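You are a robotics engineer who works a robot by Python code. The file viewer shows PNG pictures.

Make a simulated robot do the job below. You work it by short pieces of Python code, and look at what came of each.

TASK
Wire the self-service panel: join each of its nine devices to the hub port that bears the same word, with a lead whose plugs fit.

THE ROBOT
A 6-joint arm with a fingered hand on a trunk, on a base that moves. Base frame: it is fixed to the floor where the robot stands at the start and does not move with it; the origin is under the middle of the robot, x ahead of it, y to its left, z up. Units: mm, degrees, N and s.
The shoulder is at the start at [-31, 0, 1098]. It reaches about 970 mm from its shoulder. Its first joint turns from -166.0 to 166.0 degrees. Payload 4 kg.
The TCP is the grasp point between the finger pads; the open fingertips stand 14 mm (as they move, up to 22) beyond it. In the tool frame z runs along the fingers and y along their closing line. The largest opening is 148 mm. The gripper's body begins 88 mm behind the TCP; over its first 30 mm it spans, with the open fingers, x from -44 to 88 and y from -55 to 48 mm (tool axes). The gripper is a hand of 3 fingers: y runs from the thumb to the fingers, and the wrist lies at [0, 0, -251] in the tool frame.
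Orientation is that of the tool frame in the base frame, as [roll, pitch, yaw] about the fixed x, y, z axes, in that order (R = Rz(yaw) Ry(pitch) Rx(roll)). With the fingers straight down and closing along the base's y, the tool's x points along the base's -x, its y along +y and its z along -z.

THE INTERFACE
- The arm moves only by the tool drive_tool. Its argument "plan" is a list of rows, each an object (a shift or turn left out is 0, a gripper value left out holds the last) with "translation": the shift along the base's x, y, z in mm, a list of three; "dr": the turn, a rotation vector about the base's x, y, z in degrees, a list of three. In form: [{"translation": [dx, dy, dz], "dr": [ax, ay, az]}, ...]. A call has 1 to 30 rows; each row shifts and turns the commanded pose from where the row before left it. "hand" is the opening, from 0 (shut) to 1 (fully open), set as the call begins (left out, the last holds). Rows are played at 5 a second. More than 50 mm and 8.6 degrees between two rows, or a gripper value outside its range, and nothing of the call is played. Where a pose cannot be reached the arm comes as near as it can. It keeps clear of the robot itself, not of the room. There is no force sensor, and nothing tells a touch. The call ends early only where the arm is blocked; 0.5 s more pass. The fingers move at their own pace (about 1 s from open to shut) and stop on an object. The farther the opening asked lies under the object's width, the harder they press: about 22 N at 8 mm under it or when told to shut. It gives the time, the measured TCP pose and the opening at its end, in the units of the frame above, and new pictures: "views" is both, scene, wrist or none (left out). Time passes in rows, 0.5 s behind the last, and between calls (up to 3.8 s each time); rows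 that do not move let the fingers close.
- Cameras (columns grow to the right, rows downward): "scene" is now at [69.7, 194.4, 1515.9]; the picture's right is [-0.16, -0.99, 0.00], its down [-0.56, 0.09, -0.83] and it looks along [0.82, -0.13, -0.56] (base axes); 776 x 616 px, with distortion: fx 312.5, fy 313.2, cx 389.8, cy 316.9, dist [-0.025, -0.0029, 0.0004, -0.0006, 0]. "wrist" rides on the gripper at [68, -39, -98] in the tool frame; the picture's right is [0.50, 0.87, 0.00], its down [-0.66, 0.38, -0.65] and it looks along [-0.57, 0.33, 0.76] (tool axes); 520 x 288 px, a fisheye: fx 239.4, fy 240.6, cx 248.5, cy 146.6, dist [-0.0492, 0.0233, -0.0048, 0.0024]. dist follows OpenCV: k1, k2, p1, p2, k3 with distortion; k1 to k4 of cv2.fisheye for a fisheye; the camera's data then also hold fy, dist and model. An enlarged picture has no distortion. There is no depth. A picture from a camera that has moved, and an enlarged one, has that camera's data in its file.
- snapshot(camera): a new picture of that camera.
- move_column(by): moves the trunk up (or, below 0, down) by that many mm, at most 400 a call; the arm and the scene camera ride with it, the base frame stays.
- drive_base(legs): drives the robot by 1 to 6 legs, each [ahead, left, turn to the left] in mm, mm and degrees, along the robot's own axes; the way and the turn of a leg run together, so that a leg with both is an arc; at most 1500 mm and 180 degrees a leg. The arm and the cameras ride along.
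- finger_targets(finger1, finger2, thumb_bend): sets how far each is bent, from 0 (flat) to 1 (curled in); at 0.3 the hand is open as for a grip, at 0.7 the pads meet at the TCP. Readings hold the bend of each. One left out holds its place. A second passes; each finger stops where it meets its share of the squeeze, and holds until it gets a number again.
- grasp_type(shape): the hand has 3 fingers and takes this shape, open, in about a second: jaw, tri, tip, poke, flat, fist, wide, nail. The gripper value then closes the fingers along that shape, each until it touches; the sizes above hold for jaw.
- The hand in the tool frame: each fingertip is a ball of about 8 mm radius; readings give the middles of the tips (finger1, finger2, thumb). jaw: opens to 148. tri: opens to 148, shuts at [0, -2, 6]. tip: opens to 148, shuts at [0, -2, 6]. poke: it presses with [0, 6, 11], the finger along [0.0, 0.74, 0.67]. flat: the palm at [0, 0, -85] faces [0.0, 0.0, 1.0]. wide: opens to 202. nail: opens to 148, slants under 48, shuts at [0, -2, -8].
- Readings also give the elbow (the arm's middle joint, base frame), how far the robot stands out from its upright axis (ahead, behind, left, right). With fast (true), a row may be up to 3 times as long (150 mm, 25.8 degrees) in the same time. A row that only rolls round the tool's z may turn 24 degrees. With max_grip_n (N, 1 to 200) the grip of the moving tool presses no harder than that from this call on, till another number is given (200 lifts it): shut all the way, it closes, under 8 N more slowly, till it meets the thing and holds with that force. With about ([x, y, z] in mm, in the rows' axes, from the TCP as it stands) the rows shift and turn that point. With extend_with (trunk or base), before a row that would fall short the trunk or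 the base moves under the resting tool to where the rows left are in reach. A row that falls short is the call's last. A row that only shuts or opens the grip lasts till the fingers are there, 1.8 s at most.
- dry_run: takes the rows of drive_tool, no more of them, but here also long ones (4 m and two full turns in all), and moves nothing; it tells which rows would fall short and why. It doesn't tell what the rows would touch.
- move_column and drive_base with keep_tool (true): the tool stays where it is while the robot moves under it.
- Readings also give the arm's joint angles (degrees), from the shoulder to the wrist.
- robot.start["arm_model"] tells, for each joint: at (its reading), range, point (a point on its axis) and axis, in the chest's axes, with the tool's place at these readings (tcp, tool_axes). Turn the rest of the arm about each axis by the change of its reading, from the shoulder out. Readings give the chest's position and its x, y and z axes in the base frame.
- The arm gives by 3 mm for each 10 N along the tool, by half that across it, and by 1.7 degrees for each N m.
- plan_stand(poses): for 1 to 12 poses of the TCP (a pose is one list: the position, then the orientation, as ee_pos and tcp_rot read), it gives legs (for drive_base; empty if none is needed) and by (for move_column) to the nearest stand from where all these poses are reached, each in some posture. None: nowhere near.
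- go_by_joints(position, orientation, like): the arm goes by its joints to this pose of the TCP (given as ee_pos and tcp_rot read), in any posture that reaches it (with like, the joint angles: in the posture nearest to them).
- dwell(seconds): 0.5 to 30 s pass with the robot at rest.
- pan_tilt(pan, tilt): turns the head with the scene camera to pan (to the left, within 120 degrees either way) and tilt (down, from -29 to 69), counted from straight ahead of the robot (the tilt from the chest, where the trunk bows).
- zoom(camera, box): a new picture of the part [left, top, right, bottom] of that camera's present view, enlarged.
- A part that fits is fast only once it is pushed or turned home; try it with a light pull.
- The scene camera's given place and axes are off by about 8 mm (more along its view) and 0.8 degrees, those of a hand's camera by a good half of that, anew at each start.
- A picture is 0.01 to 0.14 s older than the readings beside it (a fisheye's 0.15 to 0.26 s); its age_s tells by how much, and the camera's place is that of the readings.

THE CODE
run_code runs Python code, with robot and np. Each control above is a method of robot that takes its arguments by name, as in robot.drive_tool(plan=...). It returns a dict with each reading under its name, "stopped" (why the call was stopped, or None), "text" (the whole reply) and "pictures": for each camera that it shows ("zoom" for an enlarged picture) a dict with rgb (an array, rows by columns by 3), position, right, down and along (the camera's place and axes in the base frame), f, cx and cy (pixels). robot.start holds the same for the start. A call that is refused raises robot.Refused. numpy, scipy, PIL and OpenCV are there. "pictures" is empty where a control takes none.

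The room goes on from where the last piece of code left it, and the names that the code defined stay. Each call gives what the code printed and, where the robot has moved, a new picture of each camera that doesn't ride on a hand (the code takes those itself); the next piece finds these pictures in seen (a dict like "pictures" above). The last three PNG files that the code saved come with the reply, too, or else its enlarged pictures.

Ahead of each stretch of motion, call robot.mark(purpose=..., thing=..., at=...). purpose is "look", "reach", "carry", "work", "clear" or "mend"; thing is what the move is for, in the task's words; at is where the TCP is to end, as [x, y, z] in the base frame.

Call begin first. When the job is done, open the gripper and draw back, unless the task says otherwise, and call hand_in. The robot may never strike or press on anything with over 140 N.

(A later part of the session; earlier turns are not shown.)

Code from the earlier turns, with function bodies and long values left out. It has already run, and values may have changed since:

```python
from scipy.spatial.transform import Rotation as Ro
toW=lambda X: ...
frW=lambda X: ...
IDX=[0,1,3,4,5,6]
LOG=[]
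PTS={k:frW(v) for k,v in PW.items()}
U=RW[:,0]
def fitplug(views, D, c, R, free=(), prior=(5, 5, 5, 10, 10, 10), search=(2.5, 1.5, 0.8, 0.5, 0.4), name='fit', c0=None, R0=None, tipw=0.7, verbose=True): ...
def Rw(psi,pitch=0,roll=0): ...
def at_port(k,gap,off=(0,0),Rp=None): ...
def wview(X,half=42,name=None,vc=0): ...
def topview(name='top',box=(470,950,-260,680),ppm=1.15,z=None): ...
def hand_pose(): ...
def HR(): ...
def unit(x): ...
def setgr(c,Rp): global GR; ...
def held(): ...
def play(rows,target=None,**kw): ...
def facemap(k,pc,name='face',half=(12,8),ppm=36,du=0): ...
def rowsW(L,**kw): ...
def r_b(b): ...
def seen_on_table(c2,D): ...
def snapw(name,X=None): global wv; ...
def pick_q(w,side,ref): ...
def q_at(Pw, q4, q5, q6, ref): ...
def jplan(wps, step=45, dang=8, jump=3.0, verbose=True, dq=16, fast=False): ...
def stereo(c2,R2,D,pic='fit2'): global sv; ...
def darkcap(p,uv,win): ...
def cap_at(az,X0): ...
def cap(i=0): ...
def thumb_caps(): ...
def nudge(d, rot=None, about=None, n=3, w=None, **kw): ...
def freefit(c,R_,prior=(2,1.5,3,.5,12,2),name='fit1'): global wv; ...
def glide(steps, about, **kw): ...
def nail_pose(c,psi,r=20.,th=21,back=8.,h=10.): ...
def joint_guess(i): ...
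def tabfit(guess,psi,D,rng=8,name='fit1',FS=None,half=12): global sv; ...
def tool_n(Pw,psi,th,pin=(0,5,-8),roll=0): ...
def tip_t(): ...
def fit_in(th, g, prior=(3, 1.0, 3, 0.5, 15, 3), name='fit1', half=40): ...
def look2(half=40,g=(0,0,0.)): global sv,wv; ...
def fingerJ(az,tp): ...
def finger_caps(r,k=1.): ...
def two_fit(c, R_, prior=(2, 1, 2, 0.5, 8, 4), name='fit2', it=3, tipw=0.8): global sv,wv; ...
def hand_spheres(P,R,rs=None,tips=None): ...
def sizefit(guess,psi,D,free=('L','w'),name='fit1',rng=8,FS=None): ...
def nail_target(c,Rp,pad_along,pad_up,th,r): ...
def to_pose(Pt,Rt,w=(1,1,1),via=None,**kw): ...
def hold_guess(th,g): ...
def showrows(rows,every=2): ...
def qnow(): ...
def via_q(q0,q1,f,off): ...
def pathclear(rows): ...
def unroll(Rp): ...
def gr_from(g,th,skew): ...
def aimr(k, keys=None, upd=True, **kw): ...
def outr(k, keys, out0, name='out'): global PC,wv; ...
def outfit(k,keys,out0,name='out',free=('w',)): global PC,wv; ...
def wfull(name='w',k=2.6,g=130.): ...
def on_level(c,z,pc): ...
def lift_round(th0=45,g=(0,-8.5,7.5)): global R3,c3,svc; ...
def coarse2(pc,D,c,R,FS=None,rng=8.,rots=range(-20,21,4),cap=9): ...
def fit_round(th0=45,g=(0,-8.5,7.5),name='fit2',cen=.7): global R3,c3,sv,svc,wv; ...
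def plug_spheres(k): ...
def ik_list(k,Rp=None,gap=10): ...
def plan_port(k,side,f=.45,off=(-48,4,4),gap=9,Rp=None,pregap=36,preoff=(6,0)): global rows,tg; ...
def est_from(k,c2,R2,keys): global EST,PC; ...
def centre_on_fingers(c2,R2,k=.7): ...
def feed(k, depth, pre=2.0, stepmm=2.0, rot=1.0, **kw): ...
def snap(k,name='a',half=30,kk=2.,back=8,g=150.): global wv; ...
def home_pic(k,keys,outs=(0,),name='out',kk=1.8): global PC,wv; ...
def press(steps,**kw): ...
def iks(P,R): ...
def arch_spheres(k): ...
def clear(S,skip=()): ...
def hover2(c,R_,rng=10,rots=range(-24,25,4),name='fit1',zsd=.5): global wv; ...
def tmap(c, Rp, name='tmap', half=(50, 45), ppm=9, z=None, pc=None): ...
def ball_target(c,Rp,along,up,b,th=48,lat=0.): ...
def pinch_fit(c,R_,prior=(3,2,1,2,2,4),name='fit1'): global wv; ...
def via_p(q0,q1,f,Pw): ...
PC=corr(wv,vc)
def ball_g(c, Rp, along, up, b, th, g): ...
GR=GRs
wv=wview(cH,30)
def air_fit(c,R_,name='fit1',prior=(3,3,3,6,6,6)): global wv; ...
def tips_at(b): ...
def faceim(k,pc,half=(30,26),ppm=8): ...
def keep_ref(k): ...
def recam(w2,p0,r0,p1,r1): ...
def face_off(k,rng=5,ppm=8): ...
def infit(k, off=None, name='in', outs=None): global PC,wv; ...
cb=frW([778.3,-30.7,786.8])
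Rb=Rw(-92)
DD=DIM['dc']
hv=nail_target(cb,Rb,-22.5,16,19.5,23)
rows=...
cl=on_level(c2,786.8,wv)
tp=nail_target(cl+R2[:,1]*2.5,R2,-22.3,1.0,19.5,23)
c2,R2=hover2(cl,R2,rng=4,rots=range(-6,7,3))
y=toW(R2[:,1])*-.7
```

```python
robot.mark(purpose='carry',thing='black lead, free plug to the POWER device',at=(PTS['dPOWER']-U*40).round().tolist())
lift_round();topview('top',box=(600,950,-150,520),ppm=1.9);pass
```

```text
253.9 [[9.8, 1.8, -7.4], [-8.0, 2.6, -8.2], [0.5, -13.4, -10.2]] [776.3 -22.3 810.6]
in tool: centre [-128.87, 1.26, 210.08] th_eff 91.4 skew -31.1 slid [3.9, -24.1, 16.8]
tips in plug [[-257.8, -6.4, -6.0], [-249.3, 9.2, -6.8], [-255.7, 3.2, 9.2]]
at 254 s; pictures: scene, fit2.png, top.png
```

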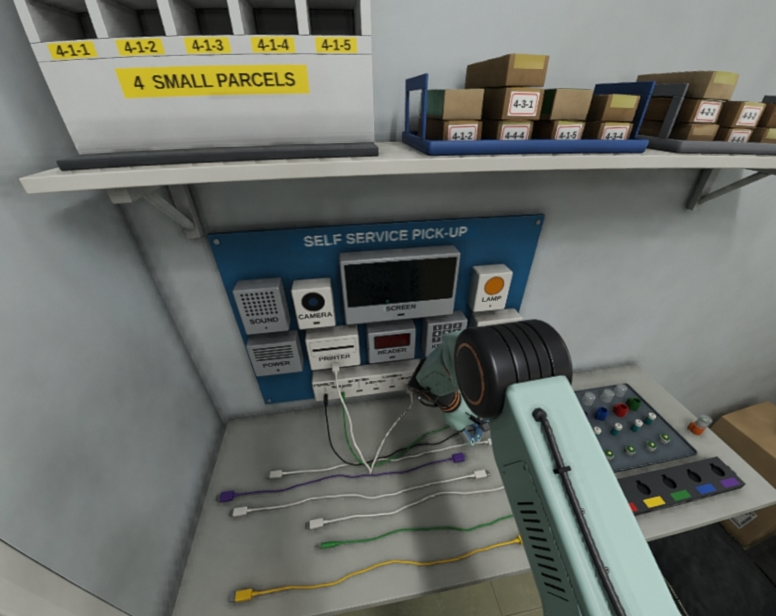

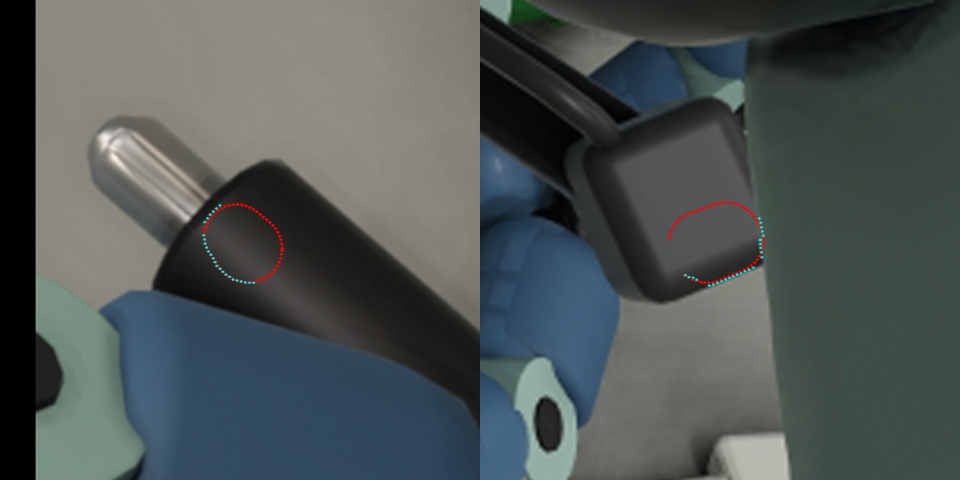

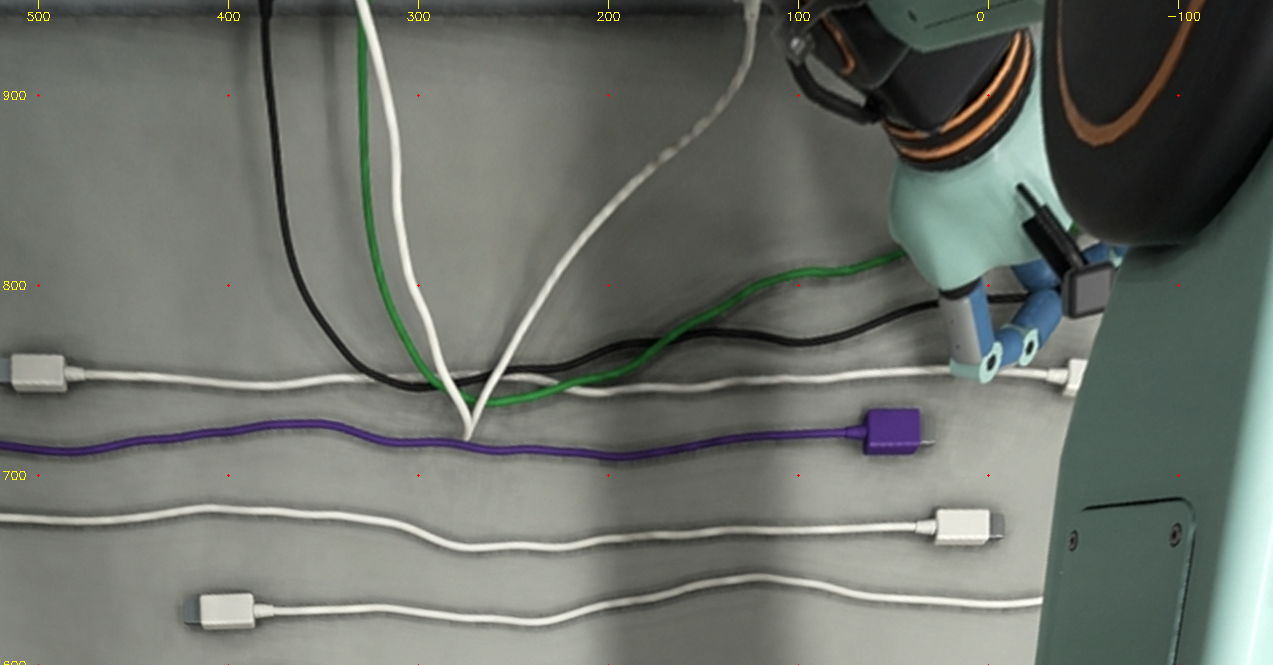

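```python
def hand_round(th0=None,g=None,name='fit1',rots=range(-20,21,4),rng=8):
    # a round plug in the nail grip, from the hand camera alone: it lies in the plane midway between the two fingers
    global wv
    c,R_=held() if th0 is None else hold_guess(th0,g);wv=wview(c+R_[:,0]*4,42);FS=finger_caps(HR(),.9);P,R=hand_pose();h=DD['L']/2
    c1,R1=coarse2(wv,DD,c,R_,FS,rng=rng,rots=rots);o=wv['position'];x0=np.clip(tip_t()[:2,0].mean(),-2,2)*.5
    def plane(c1,R1):
        f=c1+R1[:,0]*h;da=unit(f-o);f=o+da*(x0-(o-P)@R[:,0])/(da@R[:,0]);d=unit(np.cross(np.cross(da,R1[:,0]),R[:,0]));d*=np.sign(d@R_[:,0]);return f-d*h,np.c_[d,-R[:,0],np.cross(d,-R[:,0])]
    c1,R1=plane(c1,R1);c2,R2,D2=fitplug([(wv,FS)],DD,c1,R1,prior=(3,.02,2,.05,5,.05),search=(1.2,.8,.5,.4),name=name,tipw=.5,free=('w',))
    d=R.T@R2[:,0];print('in tool',(R.T@(c2-P)).round(2).tolist(),'th_eff',round(float(np.degrees(np.arctan2(d[2],-d[1]))),1),'tips in plug',np.round((tip_t()@R.T+P-c2)@R2,1).tolist());setgr(c2,R2);return c2,R2
c2,R2=hand_round(45,(0,-8.5,7.5));RS=(9,9,13)
for gap in (36,9,-9):
    P,R=at_port('dPOWER',gap);print(gap,toW(P),iks(P,R),clear(hand_spheres(P,R)))
print(np.round(qnow()[IDX]))
```

```text
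fit c [775.16, -37.21, 812.95] rpy [-0.1, -7.6, -92.5] {'w': 11.25} n [61] sd [0.04, 0.16, 0.21, 0.51, 0.11, 0.05]
in tool [0.45, -14.32, 6.26] th_eff 29.6 tips in plug [[-20.8, -9.3, 3.9], [-21.9, 8.5, 4.2], [-8.9, -0.0, 13.9]]
36 [814.1 467.  992.1] [[-38, 36, 77, -36, 42, -119], [-38, 36, 77, 144, -42, 61]] {'hub': 105.7, 'low': 36.7, 'up': 50.9, 'wall': 85.2, 'shelf': 180.5, 'table': 208.9, 'lwall': 146.3, 'tray': 647.2, 'plugs': 94.5, 'arch': 88.6}
9 [841.1 467.  992.1] [[-36, 39, 70, -33, 44, -124], [-36, 39, 70, 147, -44, 56]] {'hub': 86.9, 'low': 9.7, 'up': 33.3, 'wall': 58.2, 'shelf': 176.5, 'table': 208.9, 'lwall': 146.3, 'tray': 647.2, 'plugs': 85.1, 'arch': 82.3}
-9 [859.1 467.  992.1] [[-35, 42, 65, -31, 45, -127], [-35, 42, 65, 149, -45, 53]] {'hub': 75.5, 'low': -8.3, 'up': 21.5, 'wall': 40.2, 'shelf': 175.6, 'table': 208.9, 'lwall': 146.3, 'tray': 647.2, 'plugs': 81.6, 'arch': 81.6}
[ -2.  49.  86. 130. -53. 132.]
at 254 s; pictures: fit1.png
```

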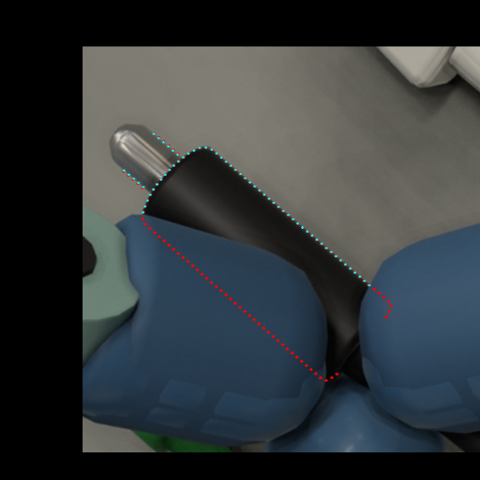

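```python
for r in LOG:
    if 'ee_pos' in r and 175<r['time_s']<208: print(r['time_s'],toW(np.array(r['ee_pos'])).round(1).tolist(),r['bend'],r['fingertips'])
look2(40,(0,-8,0))
```

```text
175.7 [799.3, 499.0, 785.9] [0.67, 0.67, 0.55] [[20.0, 12.0, -8.0], [-20.0, 10.9, -8.5], [0.5, -23.1, -7.4]]
177.4 [798.9, 500.6, 786.0] [0.73, 0.72, 0.59] [[10.4, 4.3, -7.7], [-13.1, 7.2, -9.2], [0.5, -14.7, -10.4]]
178.8 [797.1, 498.7, 810.9] [0.75, 0.73, 0.61] [[7.5, 1.5, -8.1], [-10.4, 3.7, -8.5], [0.0, -11.3, -10.3]]
182.5 [843.0, 365.6, 885.9] [0.75, 0.74, 0.62] [[7.6, 1.9, -7.6], [-9.6, 3.1, -9.3], [0.4, -9.9, -9.6]]
184.1 [853.6, 365.3, 889.9] [0.74, 0.74, 0.62] [[7.6, 1.9, -7.6], [-9.0, 4.8, -9.2], [0.6, -8.8, -10.6]]
185.7 [861.4, 365.6, 890.1] [0.74, 0.74, 0.89] [[7.5, 4.0, -8.2], [-9.1, 6.6, -8.8], [0.1, -6.7, -10.3]]
186.8 [857.3, 367.1, 889.7] [0.74, 0.73, 0.63] [[6.5, 2.5, -7.3], [-9.2, 3.8, -8.0], [0.3, -8.1, -10.0]]
188.1 [814.0, 367.2, 922.9] [0.71, 0.71, 0.59] [[12.7, 7.3, -7.8], [-14.2, 8.2, -7.6], [0.0, -14.9, -9.4]]
189.3 [814.1, 367.3, 922.8] [0.7, 0.7, 0.77] [[11.6, 7.9, -2.2], [-11.5, 8.2, -1.9], [-0.4, 2.1, -7.9]]
191.9 [836.2, 13.1, 831.1] [0.63, 0.63, 0.88] [[17.7, 10.0, 6.1], [-17.3, 10.7, 5.7], [-0.1, 16.0, -16.0]]
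193.0 [833.7, 20.0, 811.0] [0.63, 0.63, 0.88] [[17.7, 10.0, 6.1], [-17.3, 10.7, 5.7], [-0.1, 16.0, -16.0]]
194.1 [834.2, 18.6, 800.4] [0.63, 0.63, 0.87] [[17.6, 8.7, 6.1], [-17.6, 9.9, 6.0], [0.1, 16.0, -17.3]]
195.3 [833.8, 18.1, 800.1] [0.7, 0.62, 0.87] [[8.0, 3.2, 5.5], [-21.0, 7.0, 8.1], [0.3, 16.0, -18.5]]
196.9 [844.3, 20.9, 813.1] [0.7, 0.61, 0.86] [[5.9, 6.4, 4.7], [-21.8, 9.3, 9.7], [0.4, 16.0, -19.9]]
198.1 [844.3, 20.9, 813.0] [0.66, 0.71, 0.89] [[12.6, 9.7, 6.3], [-3.2, 4.9, 3.8], [0.2, 15.9, -16.0]]
199.4 [844.3, 20.9, 813.0] [0.65, 0.65, 0.84] [[15.3, 8.6, 6.4], [-14.6, 8.0, 6.6], [-0.1, 15.7, -16.6]]
200.9 [844.0, 14.6, 800.6] [0.66, 0.65, 0.86] [[15.2, 7.3, 6.0], [-14.6, 8.0, 6.6], [-0.3, 16.1, -18.3]]
201.8 [843.8, 14.5, 801.1] [0.67, 0.64, 0.87] [[10.0, 5.1, 7.8], [-14.5, 4.2, 10.0], [-0.3, 16.1, -18.3]]
203.0 [861.2, 17.1, 803.2] [0.68, 0.66, 0.86] [[8.1, 7.6, 6.8], [-13.4, 2.0, 8.3], [-0.5, 16.4, -19.1]]
204.4 [862.6, 16.9, 801.2] [0.64, 0.64, 0.88] [[16.8, 10.2, 6.3], [-15.1, 8.1, 6.5], [0.2, 15.4, -13.0]]
205.7 [868.1, 10.2, 799.0] [0.64, 0.64, 0.87] [[16.0, 8.4, 6.1], [-16.8, 9.4, 6.3], [0.3, 15.8, -17.4]]
206.9 [867.6, 10.0, 799.2] [0.66, 0.64, 0.87] [[10.8, 8.7, 7.7], [-15.8, 8.1, 7.3], [-0.5, 17.1, -19.3]]
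at 254 s; pictures: two.png
```

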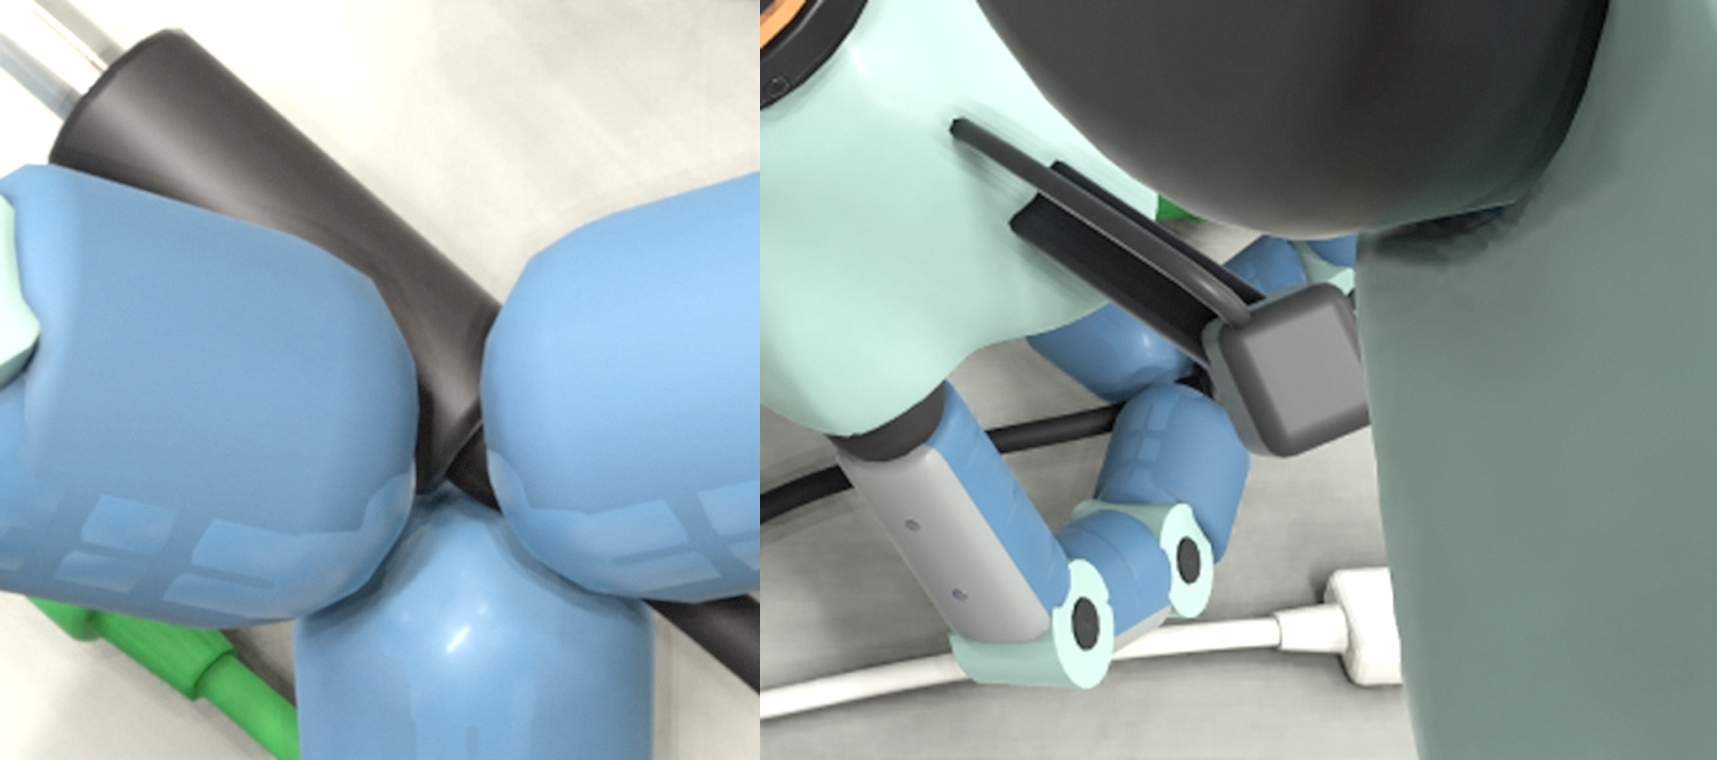

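```python
GR_now=GR;GR=gr_from((0.3,-12,8),38,0)
tg=at_port('dPOWER',22);pre=at_port('dPOWER',60,off=(4,-6));q0=qnow();q1=pick_q(pre,-1,q0);print(q1[IDX].round())
rows=jplan([via_p(q0,q1,.2,(715,25,845)),via_p(q0,q1,.5,(655,200,875)),via_p(q0,q1,.78,(675,400,915)),q1,(*tg,-1)]);showrows(rows);print(pathclear(rows))
```

```text
[-42.  32.  88. 122. -36.  84.]
rows 18 max 43 7.6 clear {'low': 31.2, 'table': 24.5} q [[-2, 49, 86, 130, -53, 132], [-7, 38, 103, 129, -49, 123], [-28, 28, 117, 126, -44, 108], [-44, 28, 107, 124, -39, 95], [-42, 32, 88, 122, -36, 84], [-39, 35, 81, 128, -36, 76]]
path [[776, -22, 811], [733, 2, 834], [699, 58, 855], [672, 128, 869], [655, 200, 875], [656, 284, 883], [663, 366, 901], [707, 428, 935], [772, 465, 975], [829, 467, 993]]
dry: every row is in reach
[([759, -55, 820], [-3, 1, -90]), ([722, -9, 844], [-9, 4, -77]), ([702, 60, 860], [-13, 7, -63]), ([686, 137, 868], [-15, 10, -48]), ([685, 221, 871], [-14, 12, -33]), ([693, 313, 884], [-11, 12, -20]), ([714, 397, 911], [-7, 10, -8]), ([775, 447, 952], [-2, 5, -3]), ([846, 472, 995], [0, -1, 0]), ([866, 467, 994], [0, 0, 0])]
{'hub': 66.6, 'low': 31.2, 'up': 44.3, 'wall': 79.7, 'shelf': 203.5, 'table': 27.4, 'lwall': 141.7, 'tray': 162.0, 'plugs': 65.3, 'arch': 50.6}
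at 254 s; pictures: scene
```

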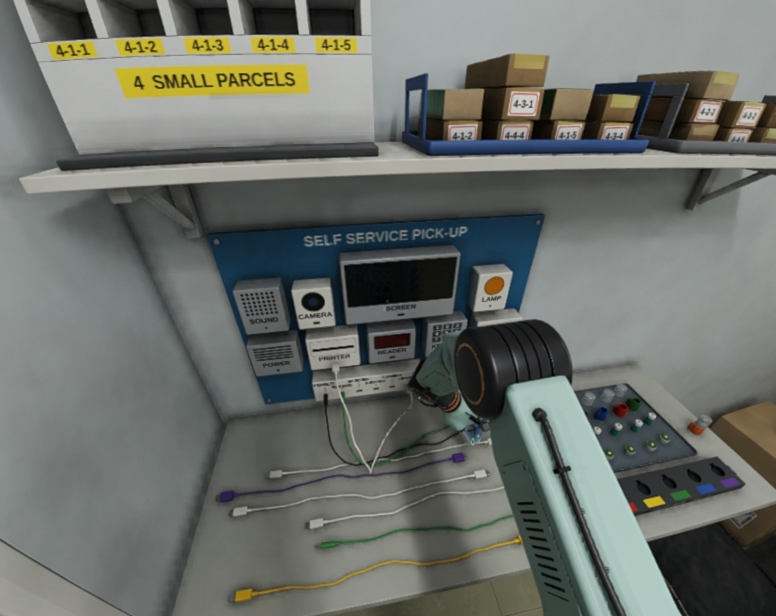

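```python
robot.mark(purpose='carry',thing='black lead, free plug to the POWER device',at=tg[0].round().tolist())
play(rows[:11]);rest=rows[11:];print(tip_t().tolist())
c2,R2=hand_round();topview('top',box=(520,950,-150,620),ppm=1.5);wfull(k=2.2)
```

```text
t 256.6 at [659.7 327.  888.4] q [-40.  28. 112. 125. -42. 100.] bend [0.74, 0.74, 0.61]
[[9.3, 0.9, -7.3], [-8.0, 1.0, -5.7], [0.0, -10.9, -9.9]]
fit c [677.2, 320.08, 888.36] rpy [-11.1, 4.2, -18.1] {'w': 11.05} n [67] sd [0.06, 0.04, 0.11, 0.24, 0.48, 0.11]
in tool [0.33, -15.91, 8.34] th_eff 29.9 tips in plug [[-22.4, -9.0, 5.2], [-21.7, 8.3, 3.7], [-13.4, 0.3, 13.3]]
at 257 s; pictures: scene, fit1.png, top.png, w.png
```

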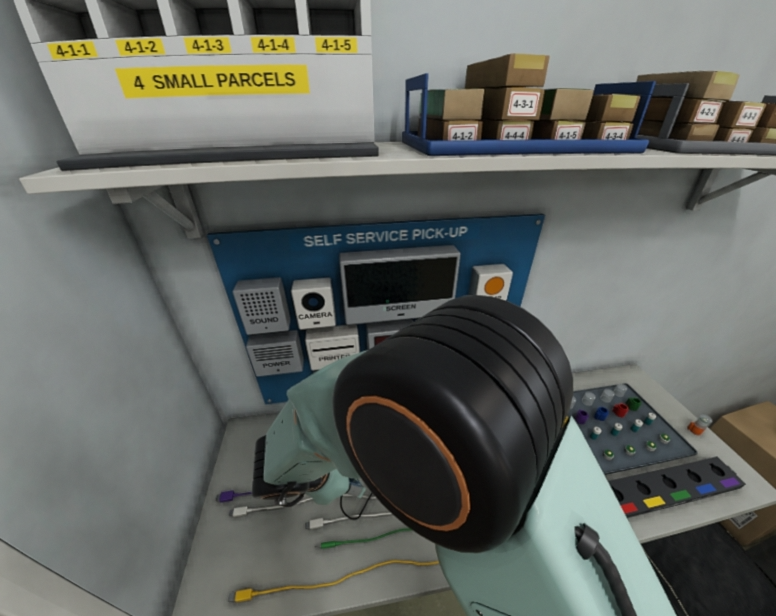

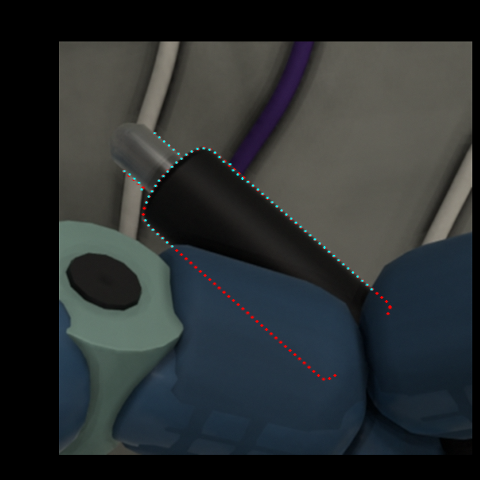

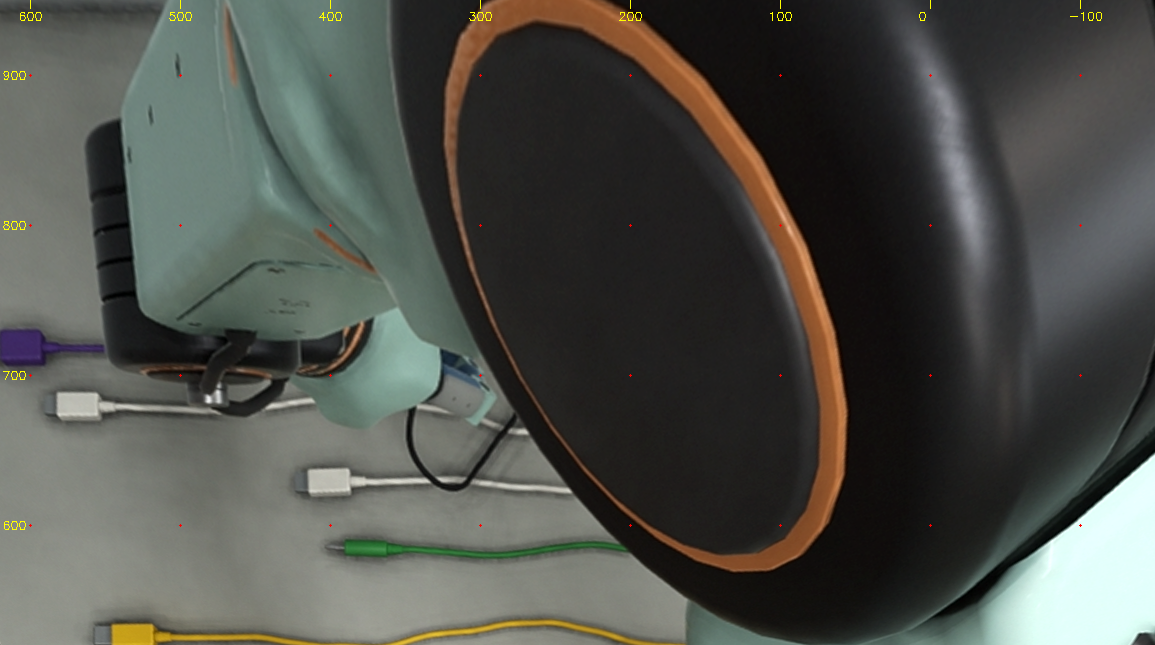

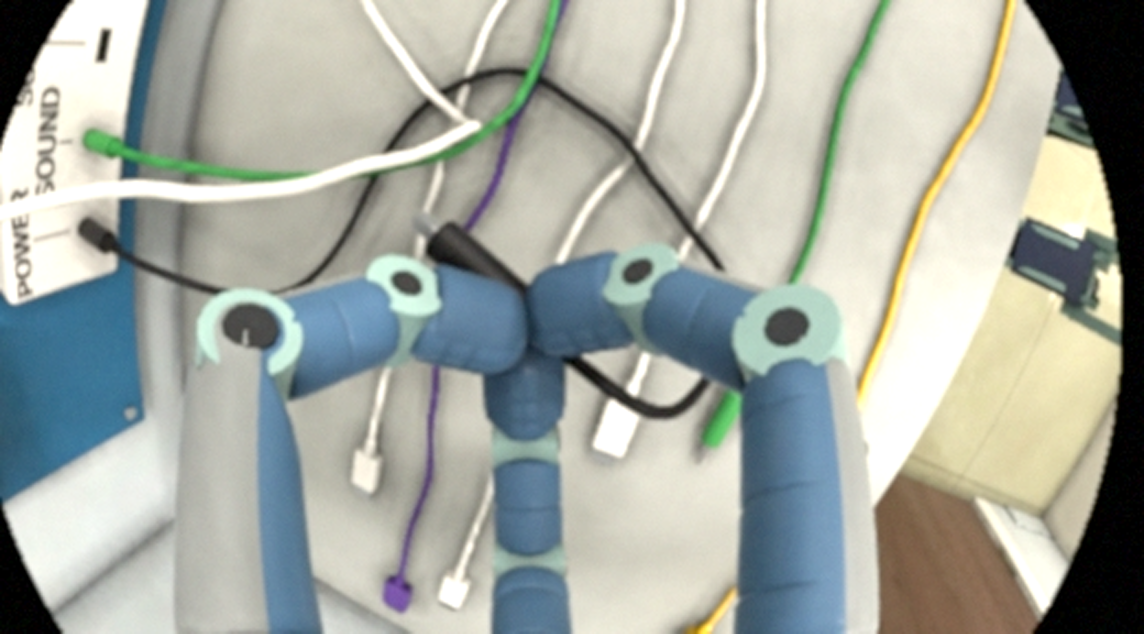

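```python
Rp=Rw(0,-5,0);tg=at_port('dPOWER',12,Rp=Rp);pre=at_port('dPOWER',55,off=(2,-6),Rp=Rp);q0=qnow();q1=pick_q(pre,-1,q0)
rows=jplan([via_p(q0,q1,.45,(690,415,925)),q1,(*tg,-1)]);showrows(rows);pc_=pathclear(rows);print(pc_)
assert min(pc_.values())>8
play(rows,tg);print(tip_t().tolist())
c2,R2=hand_round();est_from('dPOWER',c2,R2,['dPOWER']);snap('dPOWER',half=34,kk=1.6)
```

```text
rows 8 max 40 5.3 clear {'low': 20.9} q [[-40, 28, 112, 125, -42, 100], [-44, 29, 103, 127, -39, 90], [-41, 33, 86, 130, -36, 77], [-38, 37, 77, 136, -38, 68]]
path [[660, 327, 888], [673, 382, 908], [715, 437, 943], [780, 466, 977], [836, 467, 990]]
dry: every row is in reach
[([703, 334, 892], [-10, 4, -16]), ([729, 409, 923], [-6, 2, -6]), ([787, 453, 962], [-2, -2, -2]), ([857, 471, 996], [0, -6, 0]), ([876, 467, 994], [0, -5, 0])]
{'hub': 88.6, 'low': 20.9, 'up': 40.0, 'wall': 69.4, 'shelf': 194.9, 'table': 103.7, 'lwall': 143.0, 'tray': 513.5, 'plugs': 84.9, 'arch': 69.5}
t 258.7 at [834.7 466.2 989.8] err [-1.2 -0.6  0.3] [0.3, 0.02, -0.23] q [-38.  37.  77. 136. -38.  68.] bend [0.74, 0.74, 0.61]
[[9.2, 0.8, -6.1], [-8.0, 1.0, -5.7], [-0.1, -10.1, -10.0]]
fit c [853.38, 465.28, 992.59] rpy [0.4, -4.6, -0.3] {'w': 11.09} n [67] sd [0.08, 0.02, 0.09, 0.1, 0.52, 0.05]
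in tool [0.3, -16.3, 8.51] th_eff 30.3 tips in plug [[-22.1, -8.9, 4.0], [-22.1, 8.3, 3.5], [-14.7, 0.4, 12.9]]
ports [('dPOWER', 30)] corr [0.0, -0.44, -0.96, 0.08, 0.05, 0.1] bias -0.86 rms 0.43
tip - port [-11.84, -2.07, 0.62] rpy [0.3, -4.6, -0.4]
at 259 s; pictures: scene, fit1.png, a.png
```

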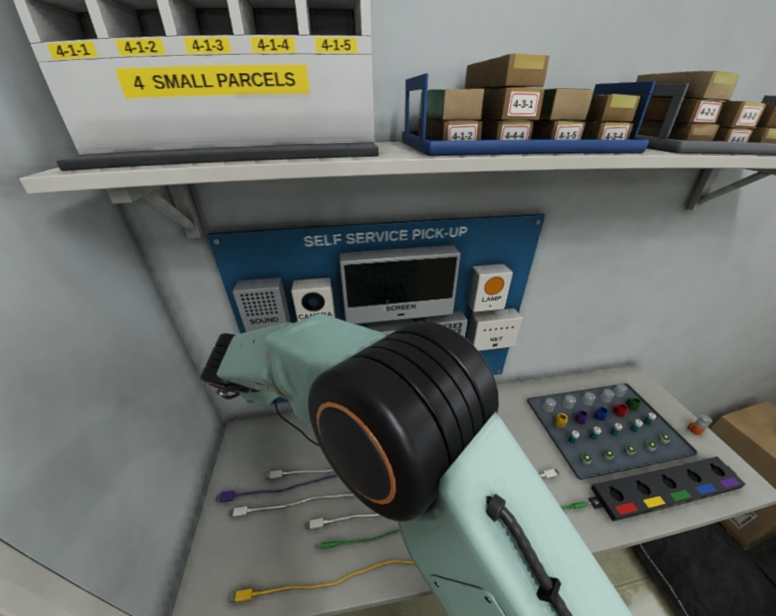

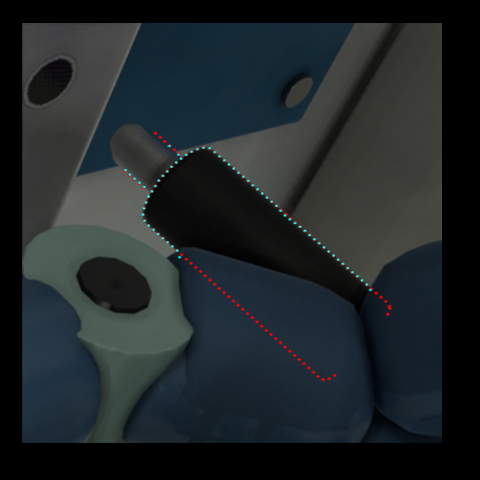

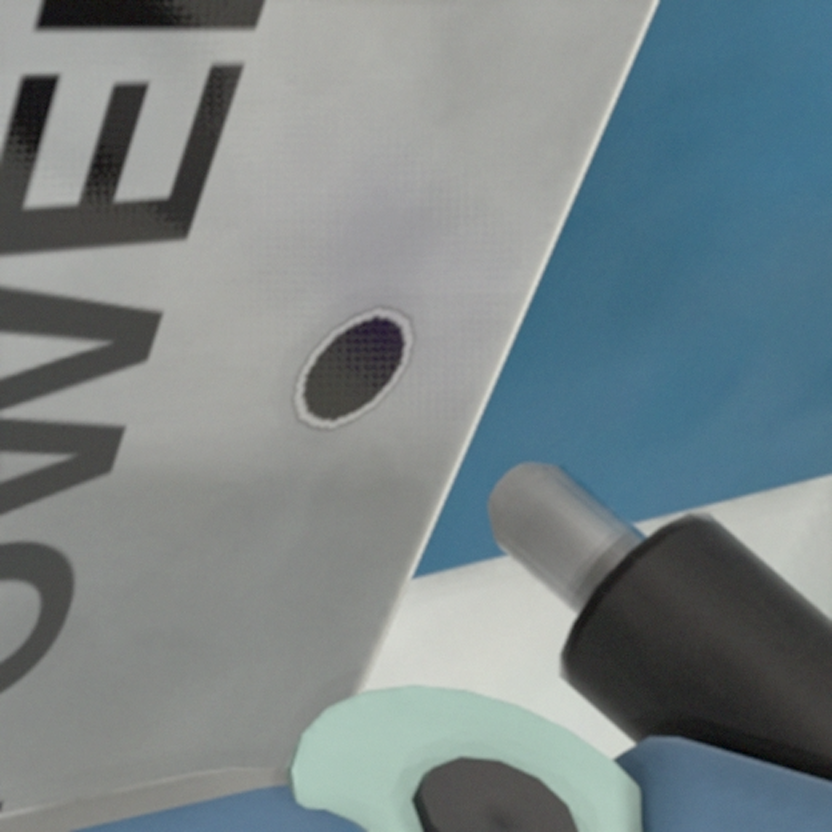

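```python
keep_ref('dPOWER')
robot.mark(purpose='work',thing='black plug into the POWER device port',at=at_port('dPOWER',-9)[0].round().tolist())
feed('dPOWER',-2,pre=2,rot=0)
c2,R2=hand_round(rng=3,rots=range(-6,7,3));est_from('dPOWER',c2,R2,['dPOWER']);facemap('dPOWER',PC,half=(10,8));wfull(k=2.2)
P,R=hand_pose();print(clear(hand_spheres(P,R,tips=tip_t())),toW(unit(PTS['dPOWER']-PC['position'])))
```

```text
t 259.6 asked [9.8, 2.1, -0.6] [0.0, 0.0, 0.0] got [8.8, 2.5, -0.1] None [[9.2, 0.8, -6.1], [-8.0, 1.0, -5.7], [-0.1, -10.1, -10.0]]
fit c [862.16, 467.84, 992.52] rpy [0.4, -4.8, -0.3] {'w': 11.06} n [66] sd [0.08, 0.02, 0.09, 0.1, 0.54, 0.05]
in tool [0.3, -16.28, 8.5] th_eff 30.2 tips in plug [[-22.1, -8.9, 4.0], [-22.1, 8.3, 3.6], [-14.6, 0.4, 12.9]]
ports [('dPOWER', 30)] corr [0.92, -0.46, -0.7, 0.07, 0.33, 0.18] bias -0.78 rms 0.46
tip - port [-4.09, -0.06, -0.55] rpy [0.1, -4.5, -0.3]
{'hub': 83.6, 'low': 14.4, 'up': 36.4, 'wall': 62.9, 'shelf': 193.0, 'table': 205.1, 'lwall': 146.9, 'tray': 645.9, 'plugs': 85.1, 'arch': 82.6} [ 0.5  0.5 -0.7]
at 260 s; pictures: scene, fit1.png, face.png, w.png
```

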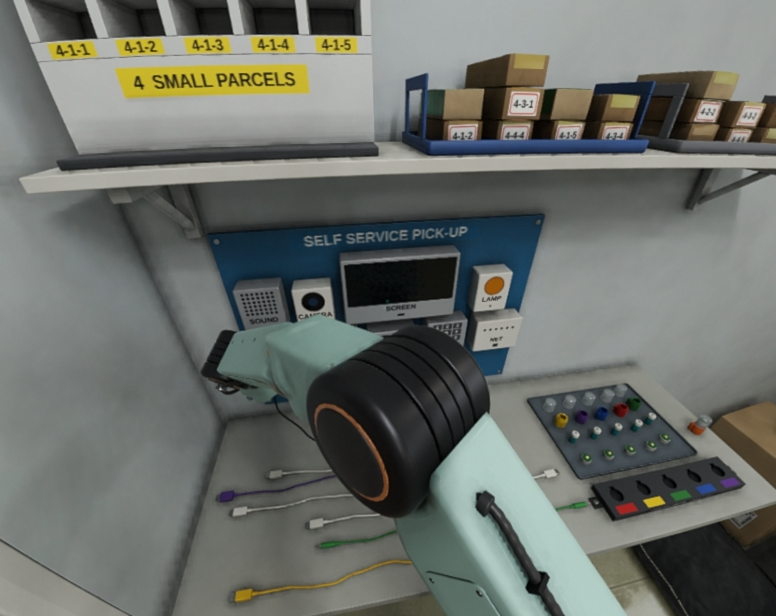

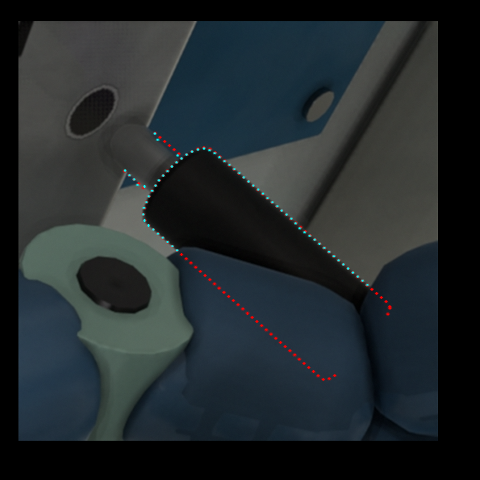

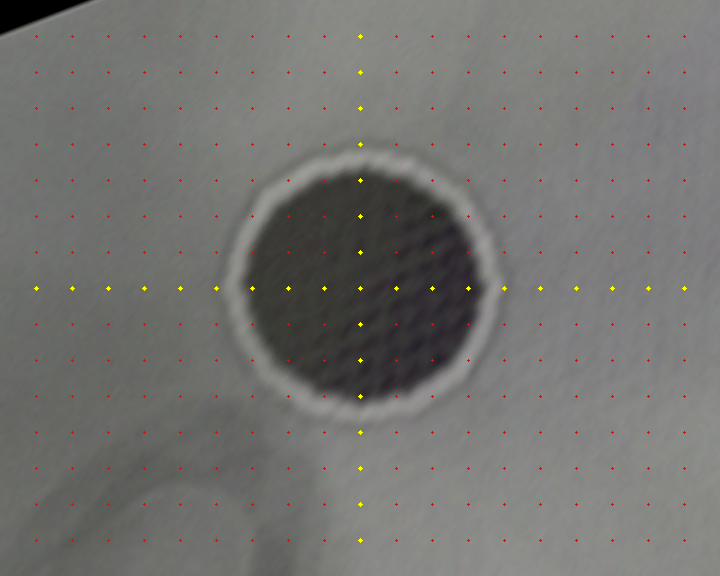

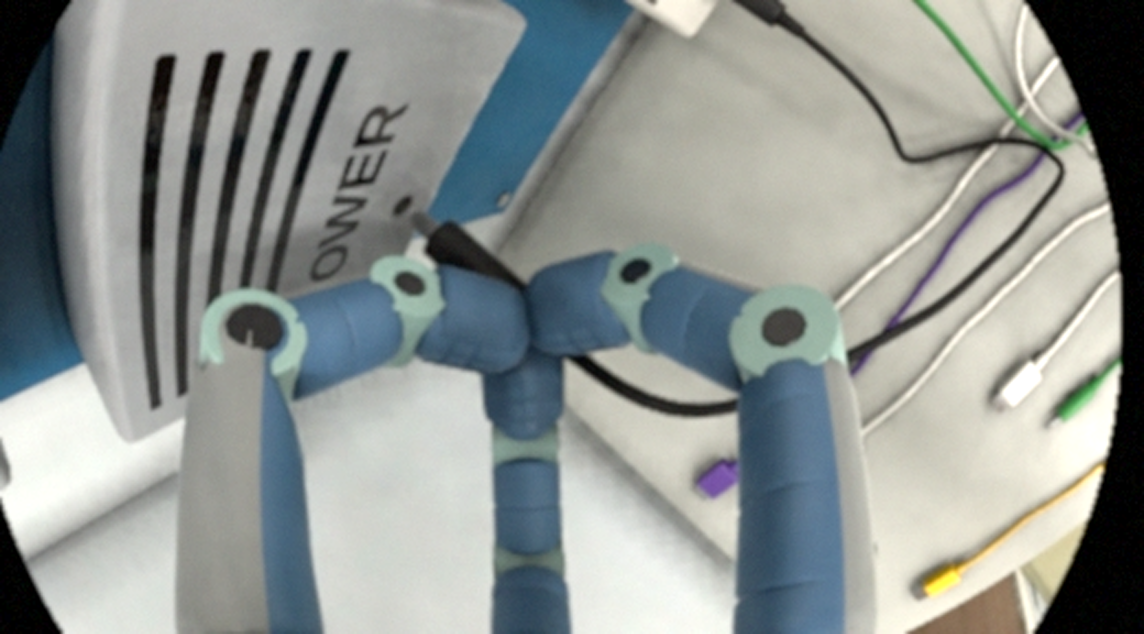

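```python
feed('dPOWER',4,pre=2,rot=0)
c2,R2=hand_round(rng=4,rots=range(-9,10,3));off=face_off('dPOWER');print(off);snap('dPOWER',half=30,kk=1.6)
```

```text
t 261.1 asked [8.1, 0.1, 0.5] [0.0, 0.0, 0.0] got [6.9, 0.4, 0.6] None [[8.3, 1.7, -5.7], [-8.9, 1.6, -6.2], [-0.1, -10.1, -10.0]]
fit c [868.95, 468.73, 991.34] rpy [0.4, -2.9, -0.3] {'w': 11.25} n [69] sd [0.08, 0.02, 0.09, 0.09, 0.5, 0.05]
in tool [-0.15, -15.21, 9.9] th_eff 32.0 tips in plug [[-22.6, -8.5, 4.3], [-22.8, 8.7, 4.7], [-14.9, -0.1, 14.2]]
(np.float64(1.375), np.float64(-0.375), 0.9332964420318604)
at 261 s; pictures: scene, fit1.png, a.png
```

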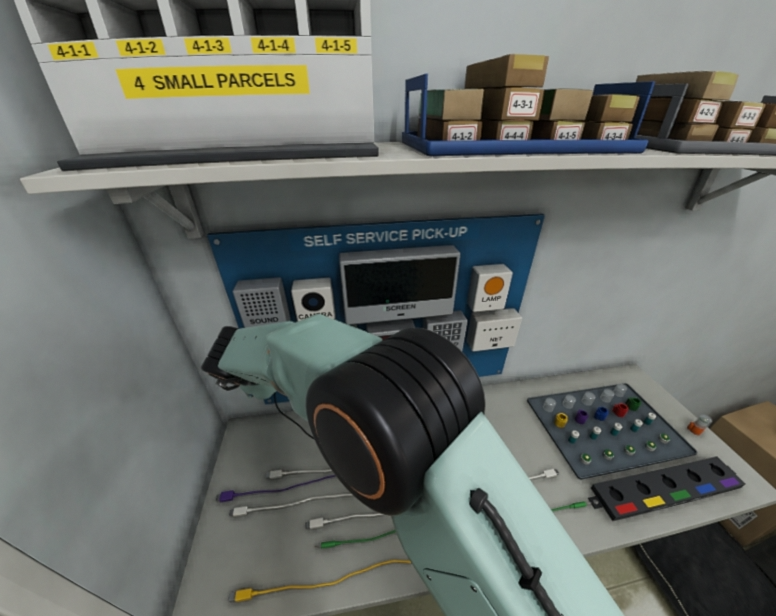

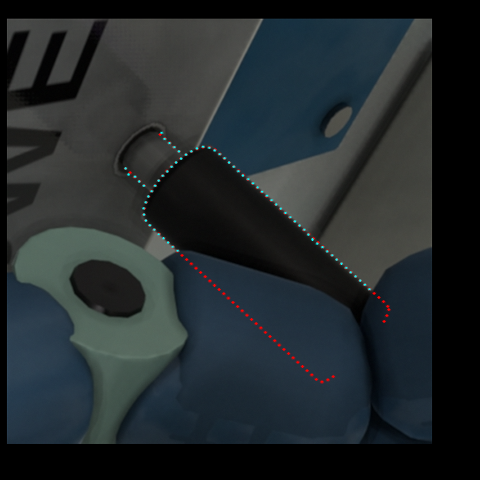

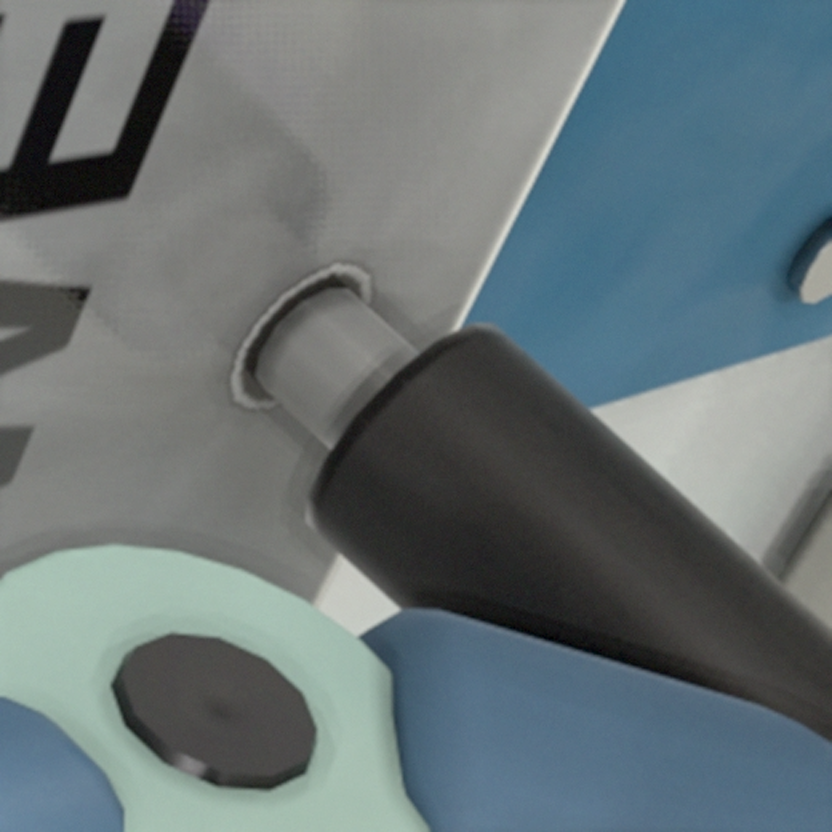

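```python
ci,Ri=infit('dPOWER',off)
P,R=hand_pose();ab=R.T@(c2-R2[:,0]*22-P);print(ab)
dR=Ro.from_rotvec(np.radians(frW([0,-8,0]))).as_matrix();R_n=dR@R;P_n=P+R@ab+frW([8,0,1])-R_n@ab;print(clear(hand_spheres(P_n,R_n,tips=tip_t())))
```

```text
coarse [3.21, 6.25, 0.0, -1.0]
body front [-6.42, -0.24, -0.02] rpy [0.1, -2.0, 0.2] TCP [-36.9, 1.3, -3.4] tips [[-41.6, -7.0, 0.3], [-41.8, 10.2, 0.9], [-34.4, 1.3, 10.6]]
[-0.2  3.4 -1.8]
{'hub': 74.9, 'low': 6.8, 'up': 30.1, 'wall': 55.3, 'shelf': 214.6, 'table': 204.5, 'lwall': 145.7, 'tray': 645.4, 'plugs': 82.7, 'arch': 81.8}
at 261 s; pictures: in.png
```

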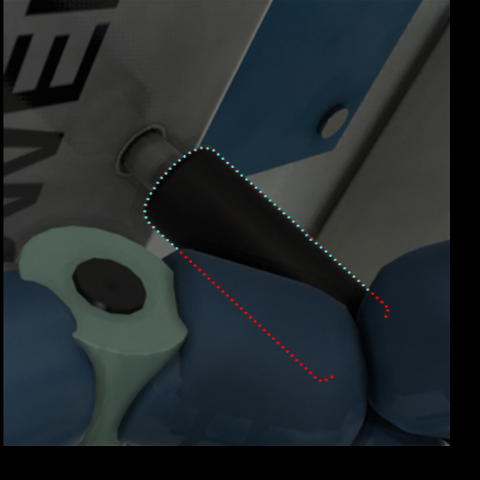

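```python
glide([((3,0,.8),(0,-6,0),3),((3,-.2,.2),(0,-2,0),2)],ab,max_grip_n=14);print(tip_t().tolist())
ci,Ri=infit('dPOWER');snap('dPOWER',half=36,kk=1.6,back=16)
```

```text
t 262.5 got [3.3, 0.2, 0.9] asked [5.9, -0.2, 1.5] None [0.73, 0.74, 0.89]
[[8.9, 3.0, -5.7], [-8.2, 3.0, -5.7], [-0.6, -7.7, -11.1]]
face off [1.0, 1.38, 0.91]
coarse [3.29, 4.5, 2.0, -1.0]
body front [-4.41, -0.13, -0.18] rpy [-0.1, -0.7, 1.6] TCP [-34.3, 1.1, -3.1] tips [[-40.4, -7.8, -1.1], [-40.3, 9.3, -0.9], [-36.2, 1.6, 10.2]]
at 262 s; pictures: scene, in.png, a.png
```

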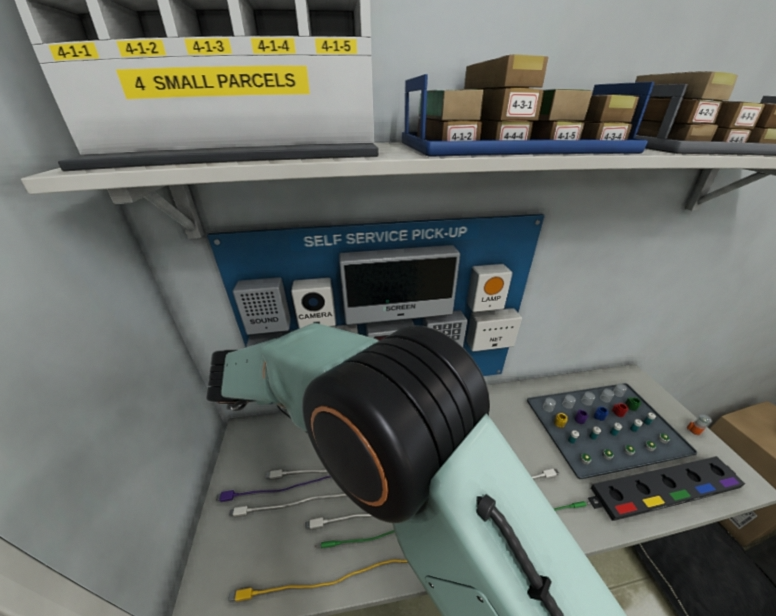

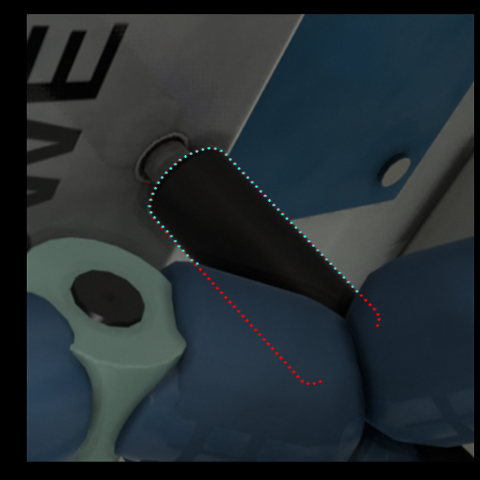

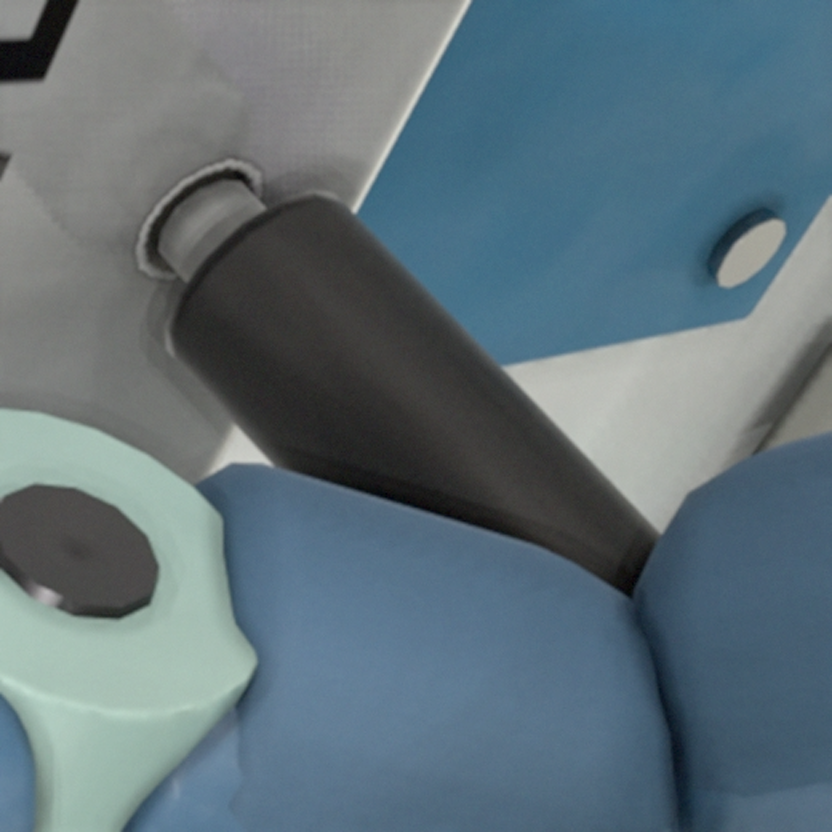

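```python
press([(2,-.2,0),(2,-.2,0),(2,-.2,0),(1.5,0,0)],max_grip_n=20)
ci,Ri=infit('dPOWER');snap('dPOWER',half=36,kk=1.6,back=16)
```

```text
t 263.6 asked [7.5, -0.6, 0.0] got [3.1, -0.5, 2.6] None [[8.9, 3.0, -5.7], [-8.2, 3.0, -5.7], [0.5, -6.8, -10.5]]
face off [1.62, 1.12, 0.92]
coarse [3.73, -0.5, 0.0, -1.0]
body front [0.32, -0.01, -0.13] rpy [0.1, -1.1, 0.1] TCP [-31.0, 0.2, -0.6] tips [[-37.1, -8.7, 1.5], [-37.0, 8.4, 1.6], [-33.1, -0.4, 11.7]]
at 264 s; pictures: scene, in.png, a.png
```

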